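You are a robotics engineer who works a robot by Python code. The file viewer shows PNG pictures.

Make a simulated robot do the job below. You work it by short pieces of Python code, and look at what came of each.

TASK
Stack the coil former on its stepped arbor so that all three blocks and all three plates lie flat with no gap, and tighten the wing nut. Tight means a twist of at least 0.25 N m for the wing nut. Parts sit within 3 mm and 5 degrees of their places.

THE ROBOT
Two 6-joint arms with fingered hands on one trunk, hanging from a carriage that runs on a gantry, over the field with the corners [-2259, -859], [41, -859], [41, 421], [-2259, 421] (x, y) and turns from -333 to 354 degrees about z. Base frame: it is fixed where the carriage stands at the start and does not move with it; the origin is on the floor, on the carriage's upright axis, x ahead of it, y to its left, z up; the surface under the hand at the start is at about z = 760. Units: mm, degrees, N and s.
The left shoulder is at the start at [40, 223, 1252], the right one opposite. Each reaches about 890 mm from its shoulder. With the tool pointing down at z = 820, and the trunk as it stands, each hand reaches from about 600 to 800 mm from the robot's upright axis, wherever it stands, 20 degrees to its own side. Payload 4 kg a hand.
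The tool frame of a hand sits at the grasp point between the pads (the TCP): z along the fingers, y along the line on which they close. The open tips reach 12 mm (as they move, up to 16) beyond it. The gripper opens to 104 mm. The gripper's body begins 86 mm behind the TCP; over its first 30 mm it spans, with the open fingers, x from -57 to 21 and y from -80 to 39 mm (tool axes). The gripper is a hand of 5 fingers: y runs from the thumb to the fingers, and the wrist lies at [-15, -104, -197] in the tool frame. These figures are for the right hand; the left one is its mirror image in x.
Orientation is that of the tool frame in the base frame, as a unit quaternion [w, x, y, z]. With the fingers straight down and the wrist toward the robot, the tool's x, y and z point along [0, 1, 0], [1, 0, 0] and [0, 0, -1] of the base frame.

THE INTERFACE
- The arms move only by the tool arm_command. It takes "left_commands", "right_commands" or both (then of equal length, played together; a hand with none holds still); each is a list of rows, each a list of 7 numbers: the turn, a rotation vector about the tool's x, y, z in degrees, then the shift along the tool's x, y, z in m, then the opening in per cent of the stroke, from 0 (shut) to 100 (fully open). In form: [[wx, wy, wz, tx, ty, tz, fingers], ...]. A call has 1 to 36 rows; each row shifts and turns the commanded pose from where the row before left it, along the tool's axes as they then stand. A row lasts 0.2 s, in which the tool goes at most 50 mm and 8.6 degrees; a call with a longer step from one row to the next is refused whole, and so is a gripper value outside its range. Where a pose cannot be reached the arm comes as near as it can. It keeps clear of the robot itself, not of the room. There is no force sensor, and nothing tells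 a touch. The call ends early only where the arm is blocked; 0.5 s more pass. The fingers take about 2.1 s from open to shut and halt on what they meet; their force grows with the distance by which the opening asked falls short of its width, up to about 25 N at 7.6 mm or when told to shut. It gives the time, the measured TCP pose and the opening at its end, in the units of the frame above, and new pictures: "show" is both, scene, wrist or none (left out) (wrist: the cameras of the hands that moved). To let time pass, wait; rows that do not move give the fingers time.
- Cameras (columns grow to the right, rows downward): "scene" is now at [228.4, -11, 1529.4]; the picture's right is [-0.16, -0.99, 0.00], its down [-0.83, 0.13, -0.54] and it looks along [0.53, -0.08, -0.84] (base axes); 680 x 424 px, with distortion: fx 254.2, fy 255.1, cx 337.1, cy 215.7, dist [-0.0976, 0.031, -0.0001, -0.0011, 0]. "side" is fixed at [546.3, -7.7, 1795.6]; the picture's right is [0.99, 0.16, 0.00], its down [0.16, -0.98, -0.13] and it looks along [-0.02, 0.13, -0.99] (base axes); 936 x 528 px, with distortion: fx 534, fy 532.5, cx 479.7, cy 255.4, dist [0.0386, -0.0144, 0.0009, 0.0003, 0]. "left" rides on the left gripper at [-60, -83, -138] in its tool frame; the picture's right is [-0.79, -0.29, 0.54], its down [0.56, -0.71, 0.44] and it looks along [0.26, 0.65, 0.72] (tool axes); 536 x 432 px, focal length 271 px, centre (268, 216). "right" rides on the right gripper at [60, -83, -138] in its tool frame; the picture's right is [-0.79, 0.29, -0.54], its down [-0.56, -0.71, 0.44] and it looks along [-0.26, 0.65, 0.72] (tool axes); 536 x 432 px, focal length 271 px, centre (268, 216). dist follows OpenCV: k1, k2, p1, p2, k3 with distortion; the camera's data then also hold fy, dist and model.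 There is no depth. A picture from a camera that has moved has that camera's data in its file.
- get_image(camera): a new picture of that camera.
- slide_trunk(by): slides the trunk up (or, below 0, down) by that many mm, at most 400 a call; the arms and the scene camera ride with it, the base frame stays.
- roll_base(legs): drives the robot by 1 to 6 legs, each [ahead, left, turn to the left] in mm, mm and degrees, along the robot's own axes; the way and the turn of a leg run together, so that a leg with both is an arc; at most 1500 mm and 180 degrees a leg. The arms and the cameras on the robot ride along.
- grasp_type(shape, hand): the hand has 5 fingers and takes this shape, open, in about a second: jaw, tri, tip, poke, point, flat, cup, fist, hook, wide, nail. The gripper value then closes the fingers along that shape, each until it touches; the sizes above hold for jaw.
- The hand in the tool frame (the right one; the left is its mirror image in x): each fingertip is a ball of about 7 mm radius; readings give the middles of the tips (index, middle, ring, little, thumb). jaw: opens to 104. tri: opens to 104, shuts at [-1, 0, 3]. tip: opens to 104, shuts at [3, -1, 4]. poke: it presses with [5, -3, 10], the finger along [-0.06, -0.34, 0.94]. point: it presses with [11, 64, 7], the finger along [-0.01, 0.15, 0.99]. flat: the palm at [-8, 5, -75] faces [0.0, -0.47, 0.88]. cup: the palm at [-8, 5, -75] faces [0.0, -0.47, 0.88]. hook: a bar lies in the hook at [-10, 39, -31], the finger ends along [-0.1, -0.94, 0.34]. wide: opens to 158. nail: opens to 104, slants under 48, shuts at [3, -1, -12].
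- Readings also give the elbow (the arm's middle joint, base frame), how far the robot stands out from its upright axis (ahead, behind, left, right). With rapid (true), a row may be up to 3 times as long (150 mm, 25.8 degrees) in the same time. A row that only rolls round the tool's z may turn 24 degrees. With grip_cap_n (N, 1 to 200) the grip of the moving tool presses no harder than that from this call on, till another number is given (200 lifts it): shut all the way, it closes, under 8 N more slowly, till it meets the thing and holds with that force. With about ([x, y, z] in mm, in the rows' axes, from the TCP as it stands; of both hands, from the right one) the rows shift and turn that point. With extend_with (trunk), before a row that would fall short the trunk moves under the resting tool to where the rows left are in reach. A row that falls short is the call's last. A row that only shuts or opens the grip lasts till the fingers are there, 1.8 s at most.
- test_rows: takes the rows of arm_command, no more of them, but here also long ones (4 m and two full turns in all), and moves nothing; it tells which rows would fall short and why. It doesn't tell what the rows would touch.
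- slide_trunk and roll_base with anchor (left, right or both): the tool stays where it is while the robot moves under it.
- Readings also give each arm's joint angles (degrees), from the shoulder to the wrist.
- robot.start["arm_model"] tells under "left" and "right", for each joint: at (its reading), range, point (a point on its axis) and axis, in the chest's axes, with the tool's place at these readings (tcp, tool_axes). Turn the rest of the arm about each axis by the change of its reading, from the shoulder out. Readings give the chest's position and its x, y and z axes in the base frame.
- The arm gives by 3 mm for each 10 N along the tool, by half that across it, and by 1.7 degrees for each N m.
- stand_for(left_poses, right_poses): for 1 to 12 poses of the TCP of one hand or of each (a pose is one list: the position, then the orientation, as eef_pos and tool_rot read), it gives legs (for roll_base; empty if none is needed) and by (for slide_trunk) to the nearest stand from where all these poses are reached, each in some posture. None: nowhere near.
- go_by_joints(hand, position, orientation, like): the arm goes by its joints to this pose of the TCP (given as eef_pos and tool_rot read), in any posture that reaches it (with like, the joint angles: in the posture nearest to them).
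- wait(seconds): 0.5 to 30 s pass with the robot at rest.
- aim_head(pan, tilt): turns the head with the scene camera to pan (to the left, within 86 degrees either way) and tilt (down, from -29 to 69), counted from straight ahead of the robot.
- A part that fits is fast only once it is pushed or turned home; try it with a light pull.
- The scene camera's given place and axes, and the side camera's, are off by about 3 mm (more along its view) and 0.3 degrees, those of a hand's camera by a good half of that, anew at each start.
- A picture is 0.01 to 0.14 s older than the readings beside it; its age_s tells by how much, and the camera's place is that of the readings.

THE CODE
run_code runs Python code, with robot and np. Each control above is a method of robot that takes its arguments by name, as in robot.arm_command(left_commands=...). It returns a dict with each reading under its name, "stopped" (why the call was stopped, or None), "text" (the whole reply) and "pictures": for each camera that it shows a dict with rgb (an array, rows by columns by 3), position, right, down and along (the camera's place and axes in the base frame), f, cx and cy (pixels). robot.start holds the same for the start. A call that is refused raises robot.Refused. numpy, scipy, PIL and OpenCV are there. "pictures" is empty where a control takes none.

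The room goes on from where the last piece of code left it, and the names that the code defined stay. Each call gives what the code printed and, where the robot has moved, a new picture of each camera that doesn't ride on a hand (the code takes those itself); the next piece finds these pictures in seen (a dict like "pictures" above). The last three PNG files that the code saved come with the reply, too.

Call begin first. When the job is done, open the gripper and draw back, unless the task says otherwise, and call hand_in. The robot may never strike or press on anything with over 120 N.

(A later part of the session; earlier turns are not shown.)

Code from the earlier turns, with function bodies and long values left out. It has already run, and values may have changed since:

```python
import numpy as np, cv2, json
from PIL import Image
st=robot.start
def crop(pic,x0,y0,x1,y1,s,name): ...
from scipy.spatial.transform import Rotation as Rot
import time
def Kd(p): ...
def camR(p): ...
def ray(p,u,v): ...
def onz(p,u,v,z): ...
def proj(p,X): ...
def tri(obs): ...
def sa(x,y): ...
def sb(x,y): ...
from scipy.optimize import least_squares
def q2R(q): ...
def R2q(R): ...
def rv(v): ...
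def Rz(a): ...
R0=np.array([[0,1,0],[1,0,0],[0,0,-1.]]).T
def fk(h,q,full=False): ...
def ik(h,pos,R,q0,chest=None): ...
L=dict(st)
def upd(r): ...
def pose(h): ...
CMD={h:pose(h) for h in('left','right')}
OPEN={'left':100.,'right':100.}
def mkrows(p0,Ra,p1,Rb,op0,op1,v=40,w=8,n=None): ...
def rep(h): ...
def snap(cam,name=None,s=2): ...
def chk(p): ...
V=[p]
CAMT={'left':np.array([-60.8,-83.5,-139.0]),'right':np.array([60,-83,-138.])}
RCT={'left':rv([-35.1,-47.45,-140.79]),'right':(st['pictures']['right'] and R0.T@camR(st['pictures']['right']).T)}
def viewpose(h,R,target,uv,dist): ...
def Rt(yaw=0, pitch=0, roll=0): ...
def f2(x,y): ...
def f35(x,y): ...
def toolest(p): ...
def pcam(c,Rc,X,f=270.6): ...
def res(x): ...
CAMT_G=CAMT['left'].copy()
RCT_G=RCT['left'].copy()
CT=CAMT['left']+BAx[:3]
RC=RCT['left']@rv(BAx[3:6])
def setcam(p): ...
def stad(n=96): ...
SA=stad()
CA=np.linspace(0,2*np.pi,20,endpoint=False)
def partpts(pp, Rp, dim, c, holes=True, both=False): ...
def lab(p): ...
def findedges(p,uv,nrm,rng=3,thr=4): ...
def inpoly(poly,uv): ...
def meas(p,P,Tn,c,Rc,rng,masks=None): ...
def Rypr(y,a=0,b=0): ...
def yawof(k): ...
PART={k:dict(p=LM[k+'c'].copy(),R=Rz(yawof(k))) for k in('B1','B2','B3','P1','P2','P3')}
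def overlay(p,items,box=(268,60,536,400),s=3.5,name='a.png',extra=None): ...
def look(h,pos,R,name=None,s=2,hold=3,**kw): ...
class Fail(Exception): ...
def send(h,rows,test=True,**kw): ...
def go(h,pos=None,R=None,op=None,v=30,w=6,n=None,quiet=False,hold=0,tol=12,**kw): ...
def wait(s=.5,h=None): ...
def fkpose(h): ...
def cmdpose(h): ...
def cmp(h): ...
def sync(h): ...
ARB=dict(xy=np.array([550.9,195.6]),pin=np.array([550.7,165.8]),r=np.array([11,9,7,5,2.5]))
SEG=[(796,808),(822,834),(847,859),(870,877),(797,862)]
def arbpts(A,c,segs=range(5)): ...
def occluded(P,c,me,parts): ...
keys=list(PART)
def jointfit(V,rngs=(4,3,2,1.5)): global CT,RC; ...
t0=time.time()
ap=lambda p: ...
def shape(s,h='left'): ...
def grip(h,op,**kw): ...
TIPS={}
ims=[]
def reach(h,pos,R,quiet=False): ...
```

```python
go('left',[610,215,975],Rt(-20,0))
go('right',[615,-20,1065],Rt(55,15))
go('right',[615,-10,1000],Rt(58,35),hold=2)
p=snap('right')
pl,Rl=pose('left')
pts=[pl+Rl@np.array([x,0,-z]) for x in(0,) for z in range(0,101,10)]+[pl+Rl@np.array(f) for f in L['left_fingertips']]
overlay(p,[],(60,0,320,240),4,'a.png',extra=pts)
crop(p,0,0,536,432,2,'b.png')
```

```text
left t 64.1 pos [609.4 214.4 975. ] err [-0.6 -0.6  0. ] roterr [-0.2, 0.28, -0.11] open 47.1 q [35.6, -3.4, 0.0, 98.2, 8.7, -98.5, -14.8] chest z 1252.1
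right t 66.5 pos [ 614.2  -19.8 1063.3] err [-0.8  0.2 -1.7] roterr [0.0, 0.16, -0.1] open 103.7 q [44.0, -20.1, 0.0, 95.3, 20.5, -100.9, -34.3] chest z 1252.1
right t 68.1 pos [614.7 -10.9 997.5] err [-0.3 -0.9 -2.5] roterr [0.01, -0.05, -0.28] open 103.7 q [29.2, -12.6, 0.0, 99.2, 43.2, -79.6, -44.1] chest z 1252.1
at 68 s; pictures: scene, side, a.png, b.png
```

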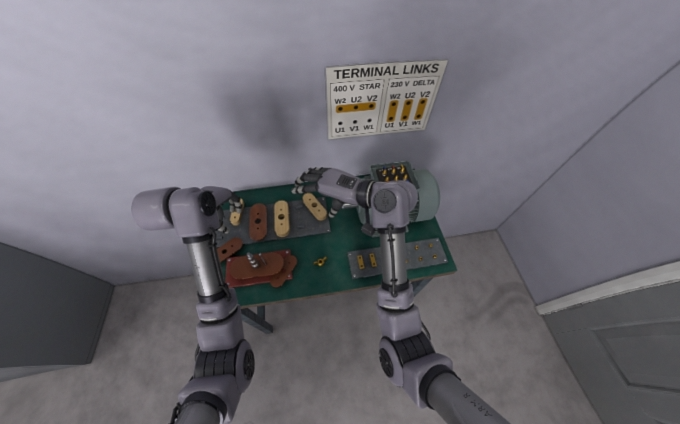

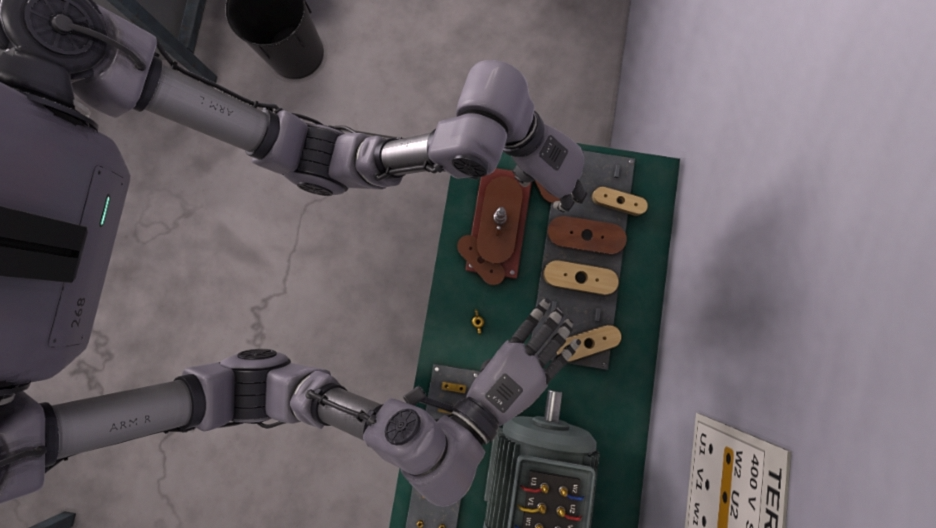

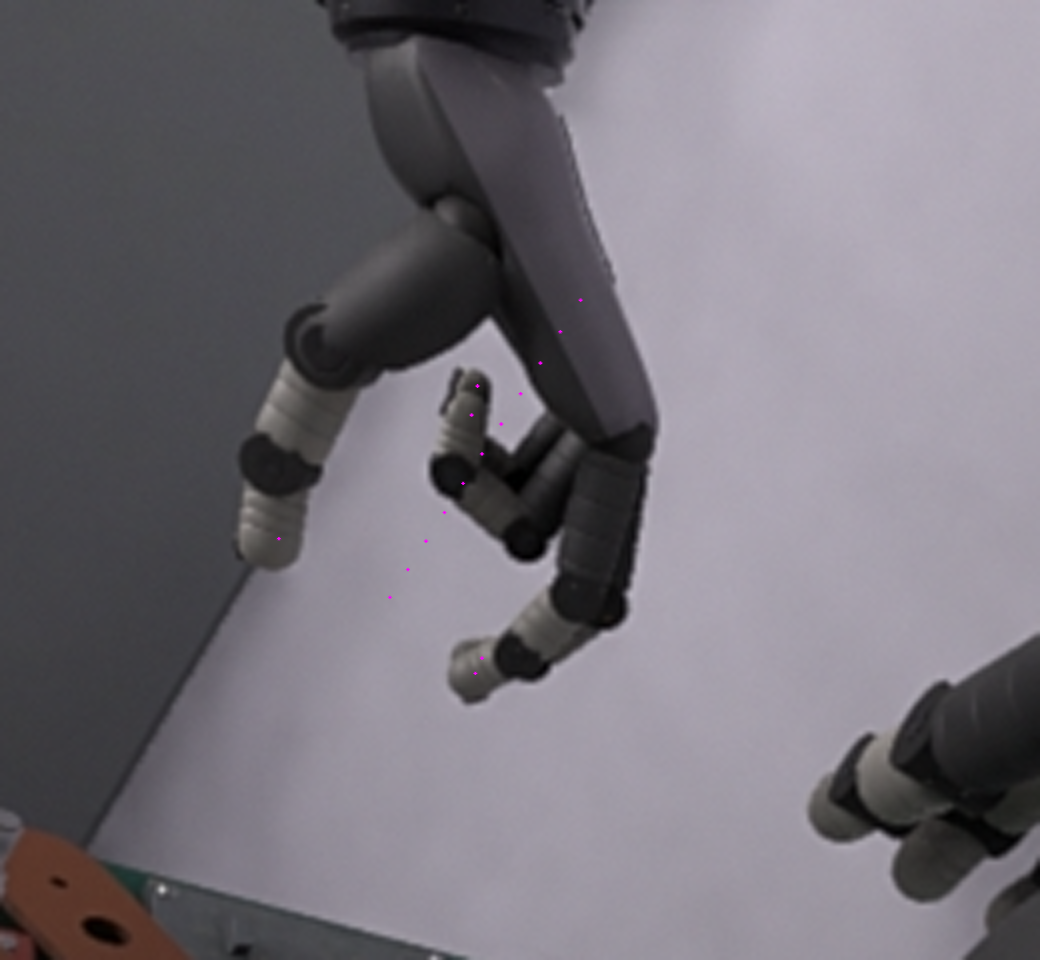

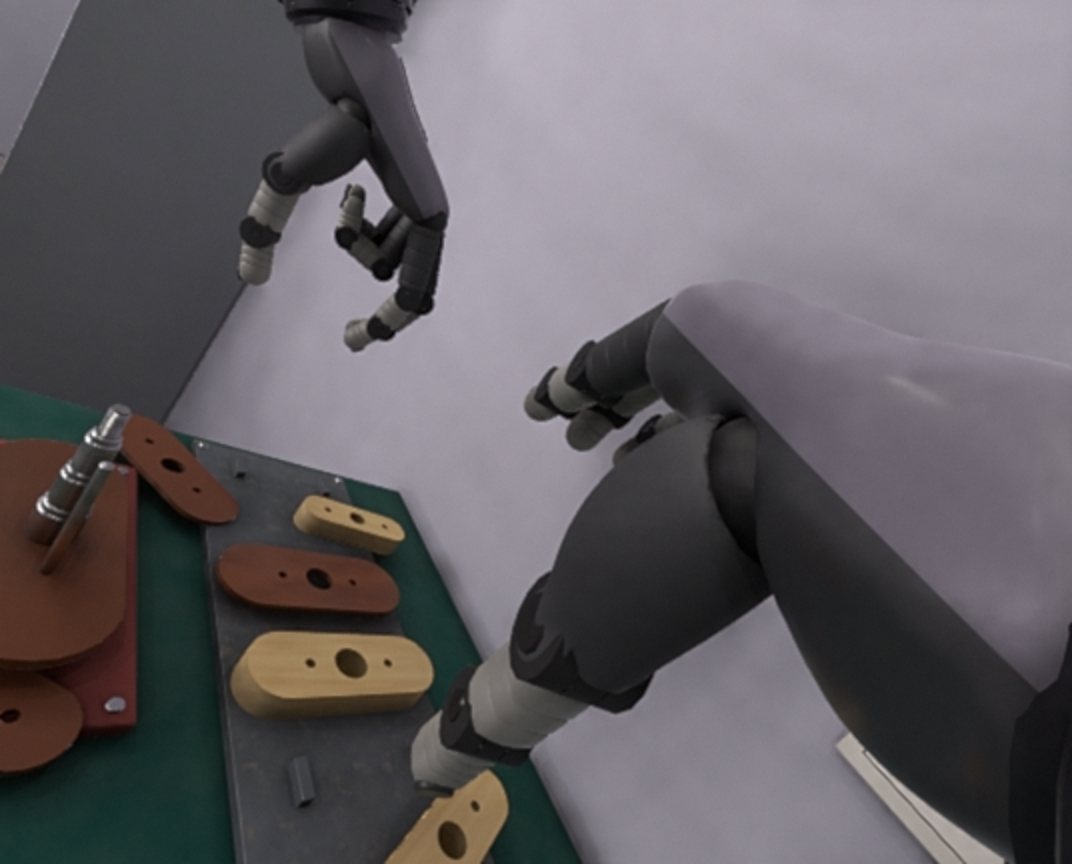

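```python
def ikm(h,pos,R,bx,by,hd,dz,q0=None):
    ch=(np.array([bx,by,1251.4+dz]),Rz(hd))
    yaw=np.degrees(np.arctan2(R[1,1],R[0,1]))-hd
    if h=='right': yaw=-yaw
    q,e,m=ik(h,pos,R,q0 if q0 is not None else [30,0,0,80,-yaw*.5,-80,yaw],ch)
    if e>.5: return q,-e
    body=q[1]+min(23,max(9,9+(q[0]-18)*.55))
    return q,min(m,q[3]-25,body*1.5)
poses=[([720,110,784],-90.7),([720,110,900],-90),([775,270,784],-98),([551,196,808],0),([551,196,915],0)]
out=[]
for bx in(40,-20):
 for by in(100,170,240,310):
  for hd in(-10,-20,-30,-40):
   for dz in(0,-70):
    ms=[ikm('left',p,Rt(y),bx,by,hd,dz)[1] for p,y in poses]
    out.append((min(ms),bx,by,hd,dz,np.round(ms,0).tolist()))
out.sort(key=lambda a:-a[0])
for o in out[:8]: print(o)
out.sort(key=lambda a:-min(a[5][:3]))
for o in out[:8]: print(o)
out.sort(key=lambda a:-min(a[5][3:]))
for o in out[:5]: print(o)
```

```text
(8.291009477078347, 40, 170, -40, 0, [35.0, 24.0, 21.0, 19.0, 8.0])
(2.842170943040401e-14, 40, 100, -40, 0, [37.0, 30.0, 12.0, 16.0, 0.0])
(np.float64(-3.2692860754091586), 40, 100, -30, -70, [22.0, 11.0, 14.0, 13.0, -3.0])
(np.float64(-5.394238156672162), 40, 240, -40, 0, [36.0, 22.0, 22.0, -1.0, -5.0])
(np.float64(-6.494567256816486), 40, 240, -40, -70, [27.0, 14.0, 24.0, -4.0, -6.0])
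(np.float64(-6.870130500215618), 40, 170, -30, 0, [33.0, 18.0, -7.0, -2.0, -7.0])
(np.float64(-7.245764489196476), 40, 170, -40, -70, [28.0, 17.0, 25.0, 12.0, -7.0])
(np.float64(-8.33516465547473), 40, 170, -30, -70, [23.0, 11.0, 20.0, -5.0, -8.0])
(np.float64(-29.351747445269094), 40, 100, -40, -70, [32.0, 25.0, 25.0, 5.0, -29.0])
(np.float64(-5.394238156672162), 40, 240, -40, 0, [36.0, 22.0, 22.0, -1.0, -5.0])
(8.291009477078347, 40, 170, -40, 0, [35.0, 24.0, 21.0, 19.0, 8.0])
(np.float64(-7.245764489196476), 40, 170, -40, -70, [28.0, 17.0, 25.0, 12.0, -7.0])
(np.float64(-19.423745669505436), 40, 310, -40, -70, [30.0, 17.0, 25.0, -19.0, -5.0])
(np.float64(-14.723785876225), 40, 310, -40, 0, [27.0, 25.0, 16.0, -15.0, -1.0])
(np.float64(-6.494567256816486), 40, 240, -40, -70, [27.0, 14.0, 24.0, -4.0, -6.0])
(np.float64(-15.55166524358993), 40, 240, -30, -70, [28.0, 14.0, 18.0, -7.0, -16.0])
(np.float64(-48.19453387398873), -20, 100, -30, 0, [-3.0, 21.0, -48.0, 30.0, 17.0])
(np.float64(-27.285242753546292), -20, 170, -40, 0, [20.0, 24.0, -27.0, 29.0, 14.0])
(np.float64(-26.313757676689658), -20, 240, -40, 0, [-2.0, 26.0, -26.0, 13.0, 12.0])
(np.float64(-10.763248183364347), 40, 100, -30, 0, [30.0, 18.0, -11.0, 21.0, 9.0])
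(np.float64(-32.95801549002447), -20, 100, -40, 0, [26.0, 25.0, -33.0, 24.0, 9.0])
at 68 s; pictures: none, as the robot has not moved
```

```python
def base_to(x,y,hd,order='mt'):
    bx,by,bh=L['robot x, y, heading'];cp=L['chest position'];bx,by=cp[0],cp[1]
    ca=np.array(L['chest axes']);bh=np.degrees(np.arctan2(ca[0,1],ca[0,0]))
    legs=[]
    hh=bh if order=='mt' else hd
    d=Rz(-hh)@np.array([x-bx,y-by,0])
    mv=[[float(d[0]),float(d[1]),0]] if np.linalg.norm(d)>3 else []
    tn=[[0,0,float(hd-bh)]] if abs(hd-bh)>1 else []
    legs=mv+tn if order=='mt' else tn+mv
    if legs:
        r=upd(robot.roll_base(legs=legs))
        ex=[k for k in r if k not in st and 'allow a turn' not in k]
        if ex: print('EXTRA',[(k,r[k]) for k in ex])
    wait(.5);sync('left');sync('right')
    print('base',L['robot x, y, heading'],L['chest position'],'L',CMD['left'][0],pose('left')[0],'R',CMD['right'][0])
go('right',[620,-60,1100],Rt(50,25))
base_to(35,190,-30)
grip('left',62)
B=PART['B1'];yb=Rot.from_matrix(B['R']).as_euler('ZYX',degrees=True)[0]
Rg=Rt(yb-90)
p=look('left',[720+6,110.4,850],Rg)
overlay(p,PART.values(),(150,100,536,432),3,'a.png')
```

```text
right t 69.3 pos [ 621.7  -60.8 1098.2] err [ 1.7 -0.8 -1.8] roterr [-0.19, -0.11, -0.29] open 103.7 q [41.6, -12.3, 0.0, 104.2, 30.3, -95.8, -28.1] chest z 1252.0
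base [34.0, 184.3, -29.9] [33.5, 183.8, 1252.9] L [668.3  63.3 975.4] [668.4  64.1 975.5] R [ 540.6 -180.4 1098.2]
left 62 opening 64.7 [[-8.8, 38.8, 4.6], [10.2, 40.4, 3.6], [25.8, -7.6, -54.9], [42.0, -10.6, -61.8], [0.3, -39.1, 3.4]] t 73.7
left t 75.8 pos [725.6 110.3 849.4] err [-0.4 -0.1 -0.6] roterr [-0.11, 0.12, -0.1] open 65.1 q [42.4, 12.1, 0.0, 63.0, 42.7, -89.2, -61.7] chest z 1252.9
at 76 s; pictures: scene, side, a.png
```

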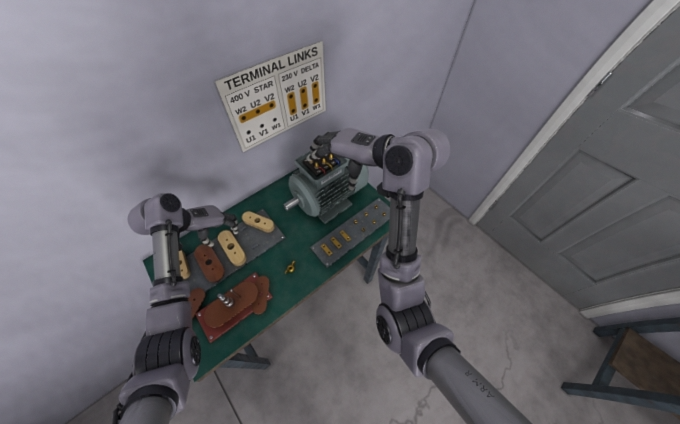

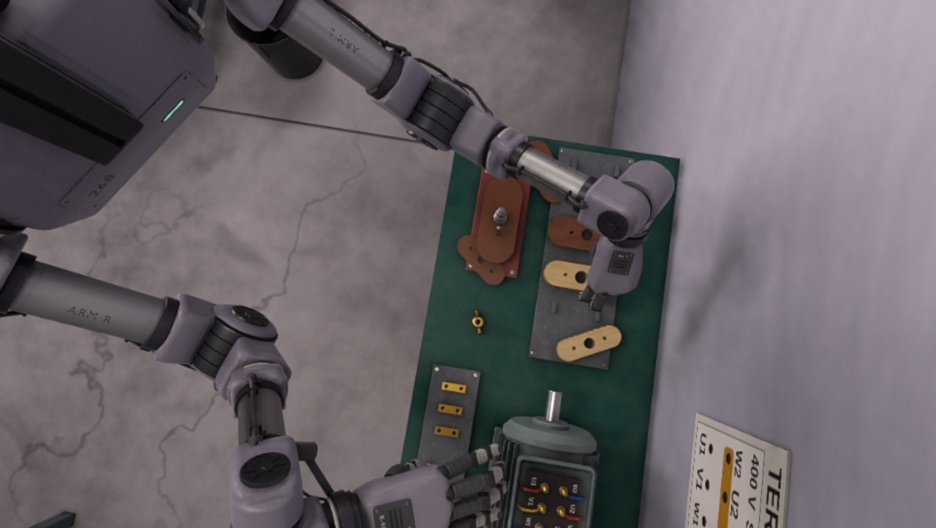

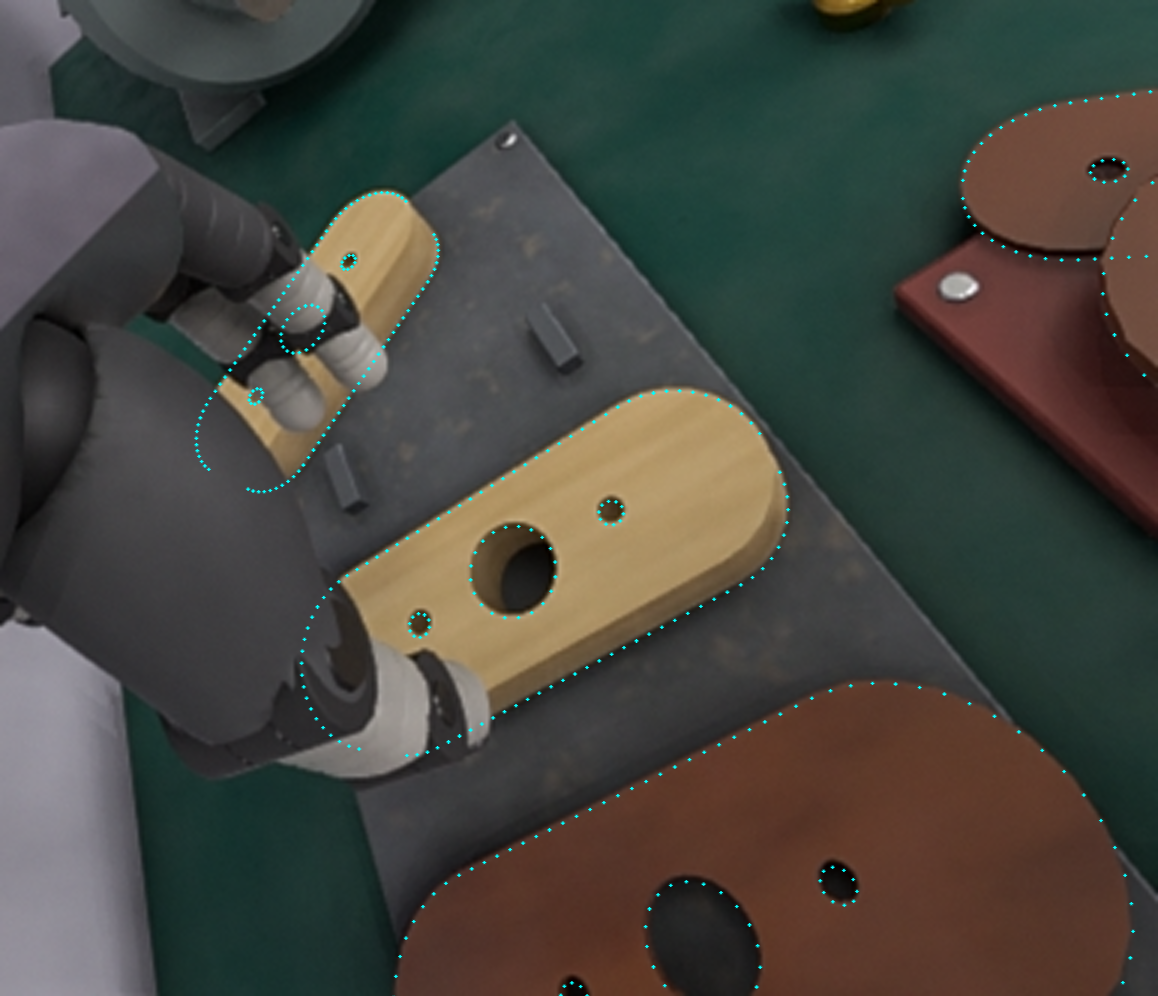

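```python
go('left',[724,110.4,805],v=15,quiet=True)
p0=look('left',[724,110.4,784.5],None,v=6,hold=1)
grip('left',0,grip_cap_n=15)
wait(.5,'left')
p=setcam(snap('left'))
a=overlay(p0,[PART['B1']],(180,120,440,360),3,None);b=overlay(p,[PART['B1']],(180,120,440,360),3,None)
Image.fromarray(np.hstack([a,b])).save('a.png')
```

```text
left t 78.2 pos [724.3 109.8 784.3] err [ 0.3 -0.6 -0.2] roterr [-0.11, 0.12, 0.01] open 65.1 q [43.1, 10.9, 0.0, 50.2, 42.4, -79.8, -69.5] chest z 1252.9
left 0 opening 41.8 [[-8.3, 27.8, 4.0], [10.2, 26.6, 4.3], [26.3, -6.9, -59.7], [42.3, -10.0, -66.0], [-0.7, -30.0, 2.6]] t 79.9
left t 80.4 pos [724.4 109.7 784.4] err [ 0.4 -0.7 -0.1] roterr [-0.11, 0.12, -0.1] open 41.6 q [43.0, 10.9, 0.0, 50.2, 42.4, -79.8, -69.6] chest z 1252.9
at 80 s; pictures: scene, side, a.png
```

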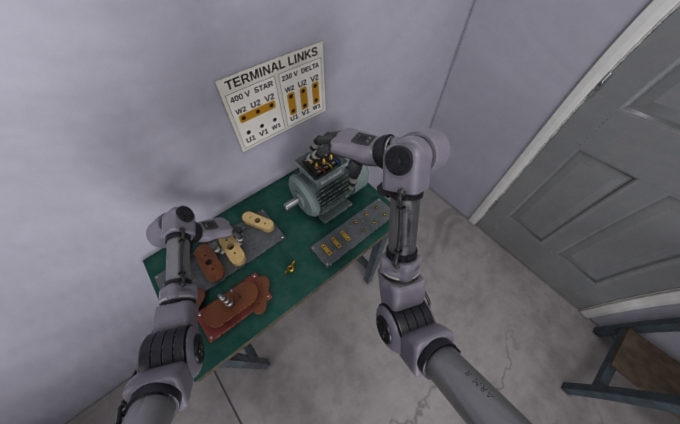

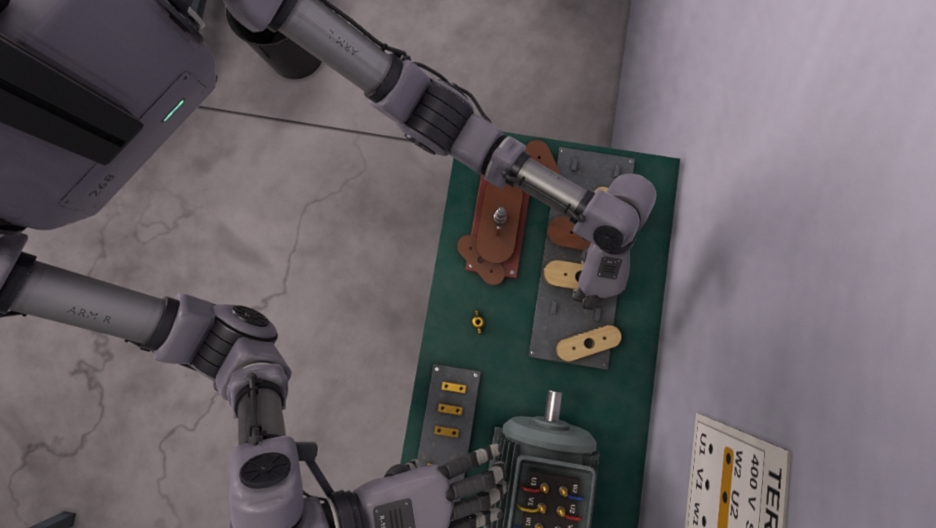

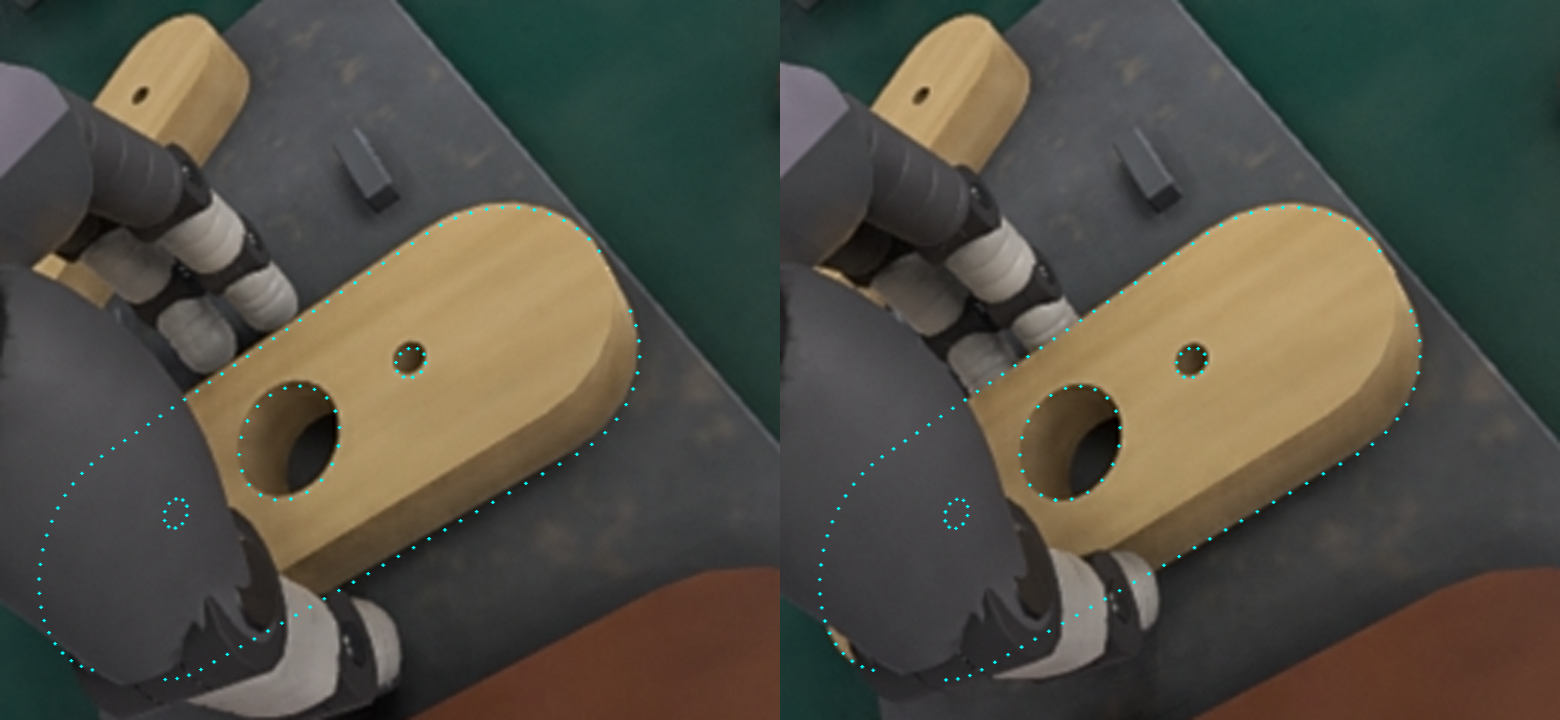

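```python
pg=p
def boxpts(b,c):
    cx,cy,yaw,lx,ly,zt,zb=b;R=Rz(yaw);P=[];T=[]
    for n,t,a,l in(((1,0),(0,1),lx,ly),((-1,0),(0,1),lx,ly),((0,1),(1,0),ly,lx),((0,-1),(1,0),ly,lx)):
        n=R@[*n,0];t=R@[*t,0];m=np.array([cx,cy,0])+n*a/2
        z=zb if (c-m)[:2]@n[:2]>0 else zt
        for s in np.linspace(-.46,.46,30 if l>150 else 16): P.append(m+t*s*l+[0,0,z]);T.append(t)
    return np.array(P),np.array(T)
BOX={'red':np.array([551,196,0,96,206,770,760.]),'rack':np.array([722,156,0,152,414,768,760.])}
for k in BOX:
    x=BOX[k].copy()
    for rng in(4,3,2,1.5):
        M=[]
        for p in V:
            P,T=boxpts(x,p['c']);e,n,ok=meas(p,P,T,p['c'],p['Rc'],rng);ok&=~occluded(P,p['c'],k,PART);M.append((p,e[ok],n[ok],ok))
        x=least_squares(lambda x:np.r_[np.concatenate([((pcam(p['c'],p['Rc'],boxpts(x,p['c'])[0][ok])-e)*n).sum(1) for p,e,n,ok in M if ok.any()])/.4,(x-BOX[k])/5],x,loss='cauchy').x
    BOX[k]=x;print(k,x)
def partpts2(pp,Rp,dim,c):
    P,T=partpts(pp,Rp,dim,c);Ln,W,Th,D,d=dim
    if Th>10:
        n=np.c_[np.cos(SA[:,1]),np.sin(SA[:,1]),0*SA[:,1]];Q=np.c_[SA[:,0]*(Ln-W)/2,0*n[:,0],0*n[:,0]]+n*W/2
        cl=Rp.T@(c-pp);v=cl-Q;face=(v*n).sum(1)/np.linalg.norm(v,axis=1)>.2
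        Q=Q[face];N=n[face]
        nn=np.c_[np.cos(CA),np.sin(CA),0*CA];H=nn*D/2-[0,0,Th];q=H+(cl-H)*(Th/(cl[2]+Th));vis=np.hypot(q[:,0],q[:,1])<D/2-2
        Q=np.vstack([Q,H[vis]]);N=np.vstack([N,nn[vis]])
        P=np.vstack([P,Q@Rp.T+pp]);T=np.vstack([T,np.c_[-N[:,1],N[:,0],N[:,2]]@Rp.T])
    return P,T
def handmask(h='left'):
    F=np.array(L[h+'_fingertips']);th=pcam(CT,RC,F[4])[0]
    d=th-pcam(CT,RC,[0,-30,2.6])[0]
    poly=np.array([(0,175),(170,135),(205,145),(205,212),(217,219),(247,250),(261,284),(270+d[0],299+d[1]),(298+d[0],299+d[1]),(311+d[0],315+d[1]),(309+d[0],333+d[1]),(275+d[0],352+d[1]),(213,365),(150,310),(40,432),(0,432)])
    return [poly]
def fitpose(p,c,Rc,pp,Rp,dim,sp=(3,3,3),sr=(3,3,3),rngs=(4,2.5,1.5,1.5),masks=None,occ=None,ptsf=partpts2):
    x=np.zeros(6)
    for rng in rngs:
        pc_,Rp_=pp+Rp@x[:3],Rp@rv(x[3:])
        P,T=ptsf(pc_,Rp_,dim,c);e,n,ok=meas(p,P,T,c,Rc,rng,masks)
        if occ is not None: ok&=~occ(P)
        Pl=(P[ok]-pc_)@Rp_;e=e[ok];n=n[ok]
        def f(x):
            d=((pcam(c,Rc,Pl@(Rp@rv(x[3:])).T+pp+Rp@x[:3])-e)*n).sum(1)/.35
            return np.r_[np.sign(d)*np.sqrt(np.log1p(d*d)),x[:3]/sp,x[3:]/sr]
        s=least_squares(f,x);x=s.x
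    cov=np.linalg.inv(s.jac.T@s.jac)
    return pp+Rp@x[:3],Rp@rv(x[3:]),dict(n=int(ok.sum()),rms=float(np.sqrt(np.mean(s.fun**2)).round(2)),sd=np.sqrt(np.diag(cov)).round(2).tolist())
HELD={}
def ypr(R): return Rot.from_matrix(R).as_euler('ZYX',degrees=True)
def inhand(p,**kw):
    pp,Rp,info=fitpose(p,CT,RC,HELD['p'],HELD['R'],HELD['dim'],masks=p['masks'],**kw)
    HELD['p'],HELD['R']=pp,Rp
    print('  in hand',pp.round(2).tolist(),'ypr(level tool)',ypr(R0@Rp).round(2).tolist(),info)
def take(k,p):
    d=PART.pop(k);HELD.update(k=k,dim=d['dim'],p=p['R'].T@(d['p']-p['t']),R=p['R'].T@d['R'])
def lsnap():
    p=setcam(snap('left'));p['masks']=handmask();return p
for k in('B1','B2','B3','P1','P2','P3'): print(k,PART[k]['dim'])
pg['masks']=handmask();take('B1',pg);print(HELD['p']);inhand(pg)
go('left',[724,110.4,800],v=5,quiet=True)
go('left',[724,110.4,860],v=15,hold=1)
p=lsnap();inhand(p)
def heldworld(p): R=p['Rc']@RC.T;t=p['c']-R@CT;return dict(p=t+R@HELD['p'],R=R@HELD['R'],dim=HELD['dim'])
overlay(p,[heldworld(p)],(180,120,440,360),4,'a.png')
```

```text
Traceback (most recent call last):
  File "code21", line 17, in <module>
    x=least_squares(lambda x:np.r_[np.concatenate([((pcam(p['c'],p['Rc'],boxpts(x,p['c'])[0][ok])-e)*n).sum(1) for p,e,n,ok in M if ok.any()])/.4,(x-BOX[k])/5],x,loss='cauchy').x
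      ~~~~~~~~~~~~~^^^^^^^^^^^^^^^^^^^^^^^^^^^^^^^^^^^^^^^^^^^^^^^^^^^^^^^^^^^^^^^^^^^^^^^^^^^^^^^^^^^^^^^^^^^^^^^^^^^^^^^^^^^^^^^^^^^^^^^^^^^^^^^^^^^^^^^^^^^^^^^^^^^^^^^^^^^^^
  File "code21", line 17, in <lambda>
    x=least_squares(lambda x:np.r_[np.concatenate([((pcam(p['c'],p['Rc'],boxpts(x,p['c'])[0][ok])-e)*n).sum(1) for p,e,n,ok in M if ok.any()])/.4,(x-BOX[k])/5],x,loss='cauchy').x
                                                                         ~~~~~~~~~~~~~~~~~~~^^^^
IndexError: boolean index did not match indexed array along axis 0; size of axis is 120 but size of corresponding boolean axis is 92
at 80 s; pictures: none, as the robot has not moved
```

```python
def boxpts(b,c):
    cx,cy,yaw,lx,ly,zt,zb=b;R=Rz(yaw);P=[];T=[]
    for n,t,a,l,m_ in(((1,0),(0,1),lx,ly,30),((-1,0),(0,1),lx,ly,30),((0,1),(1,0),ly,lx,16),((0,-1),(1,0),ly,lx,16)):
        n=R@[*n,0];t=R@[*t,0];m=np.array([cx,cy,0])+n*a/2
        z=zb if (c-m)[:2]@n[:2]>0 else zt
        s=np.linspace(-.46,.46,m_)[:,None];P.append(m+t*s*l+[0,0,z]);T.append(t+0*s)
    return np.vstack(P),np.vstack(T)
for k in BOX:
    x=BOX[k].copy()
    for rng in(4,3,2,1.5):
        M=[]
        for p in V:
            P,T=boxpts(x,p['c']);e,n,ok=meas(p,P,T,p['c'],p['Rc'],rng);ok&=~occluded(P,p['c'],k,PART);M.append((p,e[ok],n[ok],ok))
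        x=least_squares(lambda x:np.r_[np.concatenate([((pcam(p['c'],p['Rc'],boxpts(x,p['c'])[0][ok])-e)*n).sum(1) for p,e,n,ok in M if ok.any()])/.4,(x-BOX[k])/5],x,loss='cauchy').x
    BOX[k]=x;print(k,x)
def partpts2(pp,Rp,dim,c):
    P,T=partpts(pp,Rp,dim,c);Ln,W,Th,D,d=dim
    if Th>10:
        n=np.c_[np.cos(SA[:,1]),np.sin(SA[:,1]),0*SA[:,1]];Q=np.c_[SA[:,0]*(Ln-W)/2,0*n[:,0],0*n[:,0]]+n*W/2
        cl=Rp.T@(c-pp);v=cl-Q;face=(v*n).sum(1)/np.linalg.norm(v,axis=1)>.2
        Q=Q[face];N=n[face]
        nn=np.c_[np.cos(CA),np.sin(CA),0*CA];H=nn*D/2-[0,0,Th];q=H+(cl-H)*(Th/(cl[2]+Th));vis=np.hypot(q[:,0],q[:,1])<D/2-2
        Q=np.vstack([Q,H[vis]]);N=np.vstack([N,nn[vis]])
        P=np.vstack([P,Q@Rp.T+pp]);T=np.vstack([T,np.c_[-N[:,1],N[:,0],N[:,2]]@Rp.T])
    return P,T
def handmask(h='left'):
    F=np.array(L[h+'_fingertips']);th=pcam(CT,RC,F[4])[0]
    d=th-pcam(CT,RC,[0,-30,2.6])[0]
    poly=np.array([(0,175),(170,135),(205,145),(205,212),(217,219),(247,250),(261,284),(270+d[0],299+d[1]),(298+d[0],299+d[1]),(311+d[0],315+d[1]),(309+d[0],333+d[1]),(275+d[0],352+d[1]),(213,365),(150,310),(40,432),(0,432)])
    return [poly]
def fitpose(p,c,Rc,pp,Rp,dim,sp=(3,3,3),sr=(3,3,3),rngs=(4,2.5,1.5,1.5),masks=None,occ=None,ptsf=partpts2):
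    x=np.zeros(6)
    for rng in rngs:
        pc_,Rp_=pp+Rp@x[:3],Rp@rv(x[3:])
        P,T=ptsf(pc_,Rp_,dim,c);e,n,ok=meas(p,P,T,c,Rc,rng,masks)
        if occ is not None: ok&=~occ(P)
        Pl=(P[ok]-pc_)@Rp_;e=e[ok];n=n[ok]
        def f(x):
            d=((pcam(c,Rc,Pl@(Rp@rv(x[3:])).T+pp+Rp@x[:3])-e)*n).sum(1)/.35
            return np.r_[np.sign(d)*np.sqrt(np.log1p(d*d)),x[:3]/sp,x[3:]/sr]
        s=least_squares(f,x);x=s.x
    cov=np.linalg.inv(s.jac.T@s.jac)
    return pp+Rp@x[:3],Rp@rv(x[3:]),dict(n=int(ok.sum()),rms=float(np.sqrt(np.mean(s.fun**2)).round(2)),sd=np.sqrt(np.diag(cov)).round(2).tolist())
HELD={}
def ypr(R): return Rot.from_matrix(R).as_euler('ZYX',degrees=True)
def inhand(p,**kw):
    pp,Rp,info=fitpose(p,CT,RC,HELD['p'],HELD['R'],HELD['dim'],masks=p['masks'],**kw)
    HELD['p'],HELD['R']=pp,Rp
    print('  in hand',pp.round(2).tolist(),'ypr(level tool)',ypr(R0@Rp).round(2).tolist(),info)
def take(k,p):
    d=PART.pop(k);HELD.update(k=k,dim=d['dim'],p=p['R'].T@(d['p']-p['t']),R=p['R'].T@d['R'])
def lsnap():
    p=setcam(snap('left'));p['masks']=handmask();return p
pg['masks']=handmask();take('B1',pg);print(HELD['p']);inhand(pg)
go('left',[724,110.4,800],v=5,quiet=True)
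go('left',[724,110.4,860],v=15,hold=1)
p=lsnap();inhand(p)
def heldworld(p): R=p['Rc']@RC.T;t=p['c']-R@CT;return dict(p=t+R@HELD['p'],R=R@HELD['R'],dim=HELD['dim'])
overlay(p,[heldworld(p)],(180,120,440,360),4,'a.png')
```

```text
red [551.  196.   -0.1 100.2 210.1 769.1 761.5]
rack [721.2 155.6  -0.1 150.2 416.4 767.4 760.8]
[-3.8 -0.6 -4.1]
  in hand [-4.18, -0.89, -4.84] ypr(level tool) [91.04, -0.21, 0.66] {'n': 106, 'rms': 0.55, 'sd': [0.07, 0.12, 0.18, 0.15, 0.26, 0.19]}
left t 82.9 pos [725.1 109.9 860.7] err [ 1.1 -0.5  0.7] roterr [-0.11, 0.0, 0.01] open 41.2 q [42.4, 12.1, 0.0, 64.8, 42.6, -90.4, -60.4] chest z 1252.9
  in hand [-4.29, -1.03, -5.04] ypr(level tool) [91.18, -0.61, 0.86] {'n': 100, 'rms': 0.62, 'sd': [0.08, 0.13, 0.19, 0.17, 0.27, 0.2]}
at 83 s; pictures: scene, side, a.png
```

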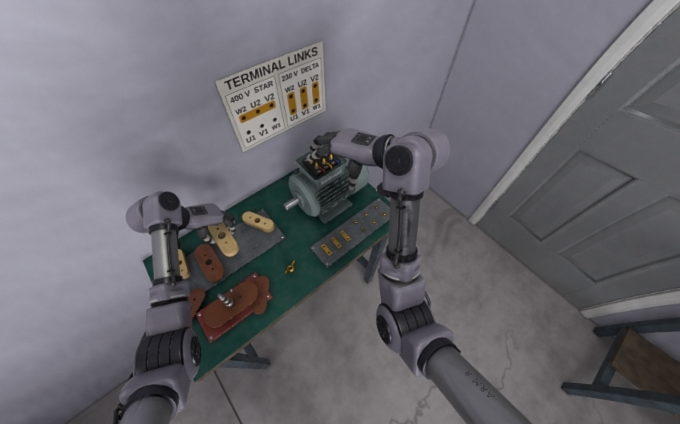

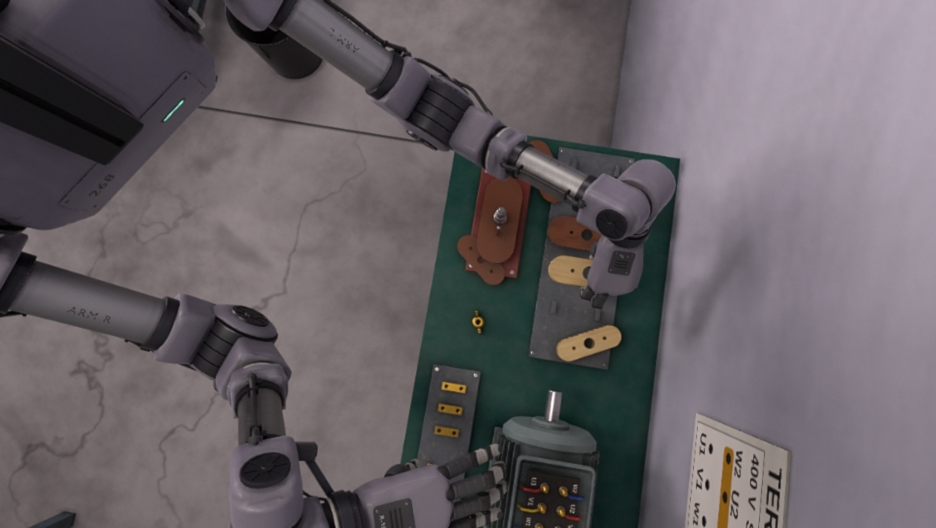

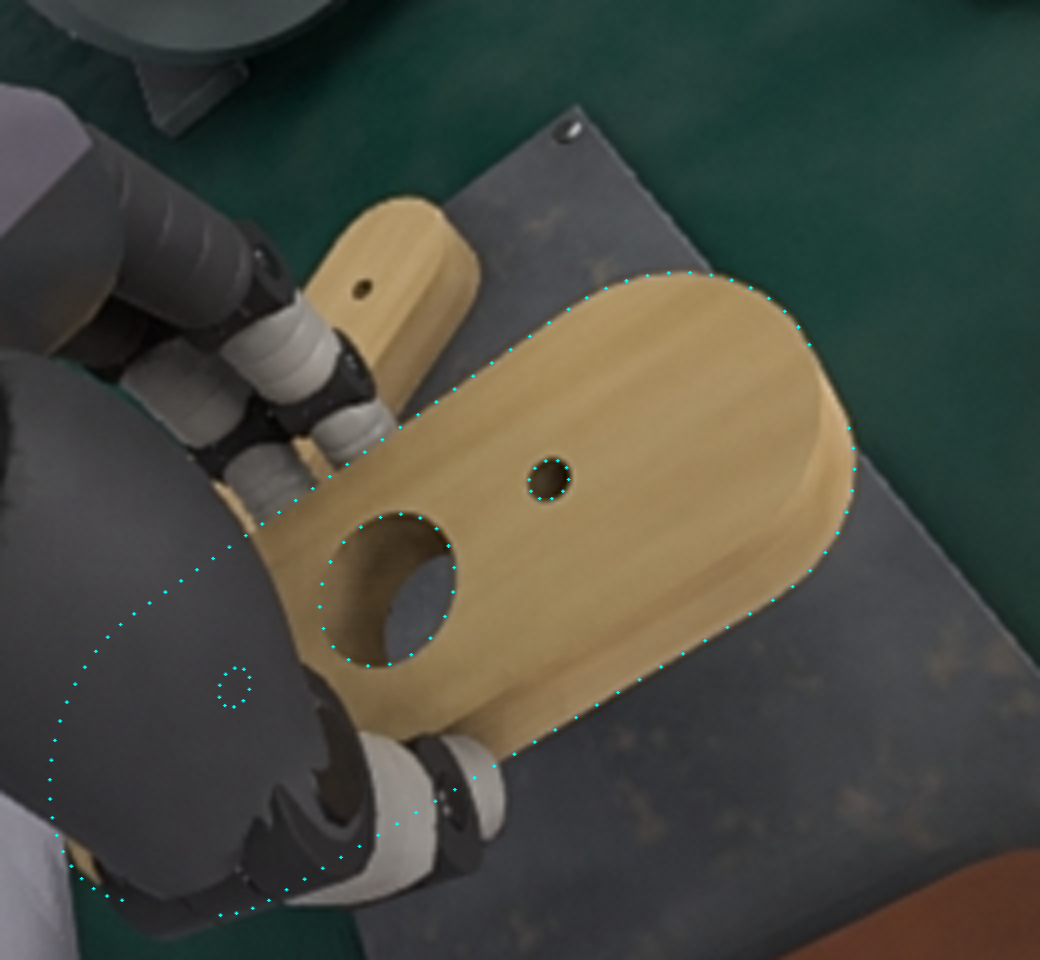

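```python
go('left',[724,110.4,935],v=20,quiet=True)
base_to(-60,-30,0,order='tm')
AX=ARB['xy'].copy();PINDIR=np.degrees(np.arctan2(*(ARB['xy']-ARB['pin'])[::-1]));print('pin dir',PINDIR)
def toolfor(zb,yaw=90.,xy=None,tilt=(0,0)):
    # tool pose so that the held part's bottom centre is at (xy,zb), long axis at yaw
    xy=AX if xy is None else xy
    Rp=rv([tilt[0],tilt[1],0])@Rz(yaw);R=Rp@HELD['R'].T
    top=np.array([*xy,zb])+Rp@[0,0,HELD['dim'][2]]
    return top-R@HELD['p'],R
t,R=toolfor(915);print(t,ypr(R@R0.T))
go('left',t,R)
t,R=toolfor(890);go('left',t,R,v=10,hold=2)
p=lsnap();inhand(p)
overlay(p,[heldworld(p)]+list(PART.values()),(180,120,536,432),3,'a.png',extra=np.vstack([ap(p),boxpts(BOX['red'],p['c'])[0]]))
for yr,pt in((70,35),(75,40),(60,35)):
  for dist in(230,280):
    R=Rt(yr,pt);pos,c=viewpose('right',R,[551,185,850],(150,230),dist);print(yr,pt,c);reach('right',pos,R)
```

```text
base [-59.7, -35.0, -0.6] [-62.5, -33.7, 1252.5] L [573.5 244.2 937.2] [572.7 243.2 937.2] R [ 559.1 -100.7 1098. ]
pin dir 90.71049515931026
[552.1 200.2 929.8] [-1.2 -0.9 -0.6]
left t 90.9 pos [550.5 200.5 930.2] err [-1.6  0.3  0.4] roterr [0.12, 0.06, 0.21] open 39.8 q [29.5, -4.8, 0.0, 96.4, -4.2, -88.1, -0.6] chest z 1252.5
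left t 92.0 pos [552.  199.5 903.8] err [-0.1 -0.7 -1. ] roterr [-0.05, 0.06, 0.05] open 39.6 q [27.6, -4.6, 0.0, 94.4, -3.7, -84.1, -0.5] chest z 1252.5
  in hand [-3.8, -1.02, -4.43] ypr(level tool) [90.9, 1.06, 1.09] {'n': 105, 'rms': 0.54, 'sd': [0.07, 0.12, 0.17, 0.15, 0.25, 0.2]}
70 35 [493.2  -8.5 960.1]
right [599.9 109.2 894.7] [ 48.  -20.5   0.   44.7  52.6 -59.8 -73.6] 0.0 right hand would fall short: row 3, 4, 5, 6, 7 (row 3: the arm would meet the robot's body; short by 17.0 mm and 1.0 degrees; another posture of the arm reaches the last pose; with extend_with the robot looks for a place from which the rows are in reach)
70 35 [480.6 -50.6 984. ]
right [587.4  67.2 918.6] [ 41.1 -18.6   0.   62.2  49.6 -69.  -66.2] 0.0 right hand would fall short: row 4, 5 (row 4: the arm would meet the robot's body; short by 5.0 mm and 0.0 degrees; another posture of the arm reaches the last pose; with extend_with the robot looks for a place from which the rows are in reach)
75 40 [508.  -21.3 942.1]
right [605.4 110.2 889.7] [ 59.7 -16.6   0.   20.6  71.3 -58.1 -92.3] 4.8 right hand would fall short: row 7 (row 7: the arm is stretched; short by 5.0 mm and 1.0 degrees; the last pose is in reach with the trunk moved by -50.0 mm; with extend_with the robot looks for a place from which the rows are in reach)
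75 40 [498.7 -66.2 962.1]
right [596.   65.4 909.8] [ 47.5 -14.4   0.   48.   63.6 -68.4 -77.8] 0.0 every row is in reach
60 35 [460.5   4.5 960.1]
right [586.  101.9 894.7] [ 37.2 -23.    0.   61.3  44.1 -57.7 -64.9] 9.8 right hand would fall short: row 2, 3, 4, 5, 6, 7 (row 2: the arm would meet the robot's body; short by 9.0 mm and 0.0 degrees; another posture of the arm reaches the last pose; with extend_with the robot looks for a place from which the rows are in reach)
60 35 [440.8 -34.8 984. ]
right [566.3  62.7 918.6] [ 30.6 -23.    0.   77.6  39.1 -66.3 -58.8] 3.6 right hand would fall short: row 2, 3, 4, 5, 6 (row 2: the arm would meet the robot's body; short by 6.0 mm and 0.0 degrees; another posture of the arm reaches the last pose; with extend_with the robot looks for a place from which the rows are in reach)
at 92 s; pictures: scene, side, a.png
```

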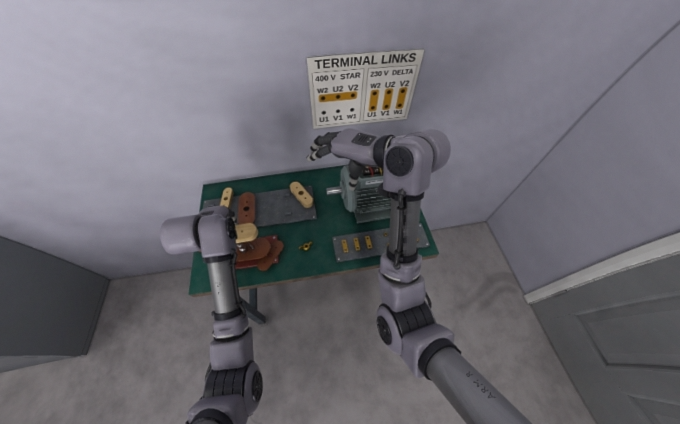

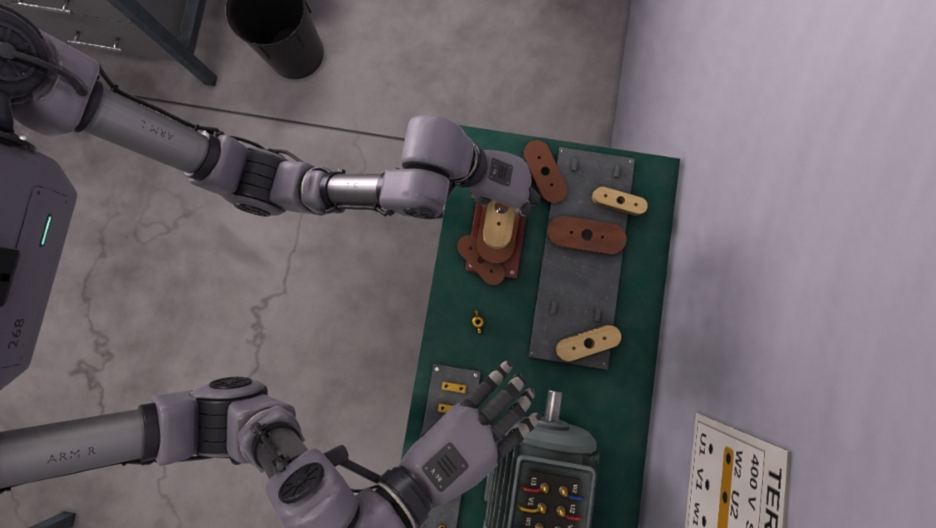

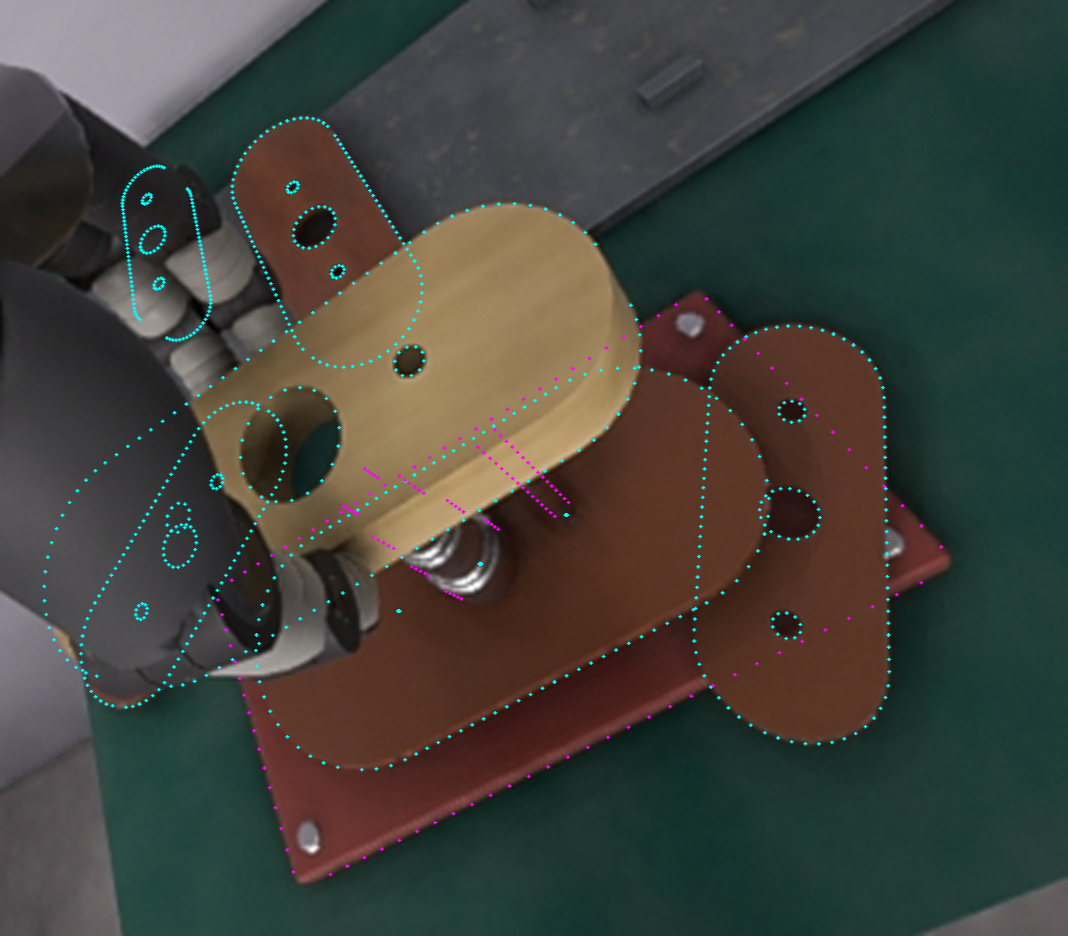

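```python
print(L['left_fingertips'])
ARB['pin']=np.array([551.05,165.95])
shape('fist','right')
go('right',[585,0,1060],Rt(70,35))
go('right',[585,45,895],Rt(76,42),hold=2)
def setcamR(p):
    p['c']=np.array(p['position'],float);p['Rc']=camR(p).T;p['Rc']=Rot.from_matrix(p['Rc']).as_matrix();return p
RMASK=np.array([(536,170),(365,130),(300,150),(280,210),(265,290),(240,340),(260,400),(400,400),(500,432),(536,432)])
def rsnap():
    p=setcamR(snap('right'));p['masks']=[RMASK];return p
pr=rsnap();p=lsnap();inhand(p);print(L['left_opening'],L['left_fingertips'])
overlay(pr,[heldworld(p)]+list(PART.values()),(0,60,330,432),3,'a.png',extra=np.vstack([ap(pr),boxpts(BOX['red'],pr['c'])[0]]))
```

```text
[[-8.3, 27.8, 4.0], [9.7, 28.0, 5.6], [26.7, -4.7, -65.9], [43.0, -7.2, -70.5], [0.0, -30.9, 3.7]]
right t 94.9 pos [ 585.7   -0.6 1060.8] err [ 0.7 -0.6  0.8] roterr [0.09, -0.09, -0.07] open 0.2 q [45.4, -13.8, 0.0, 82.5, 50.3, -85.0, -47.3] chest z 1252.5
right t 96.9 pos [583.9  44.8 894.8] err [-1.1 -0.2 -0.2] roterr [0.14, -0.22, -0.23] open 0.2 q [43.8, -11.8, 0.0, 51.3, 67.9, -70.7, -80.2] chest z 1252.5
  in hand [-3.78, -1.01, -4.41] ypr(level tool) [90.87, 1.14, 1.1] {'n': 106, 'rms': 0.54, 'sd': [0.07, 0.12, 0.17, 0.15, 0.25, 0.2]}
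39.6 [[-8.3, 27.8, 4.0], [9.7, 28.0, 5.6], [26.7, -4.7, -65.9], [43.0, -7.2, -70.5], [0.0, -30.9, 3.7]]
at 97 s; pictures: scene, side, a.png
```

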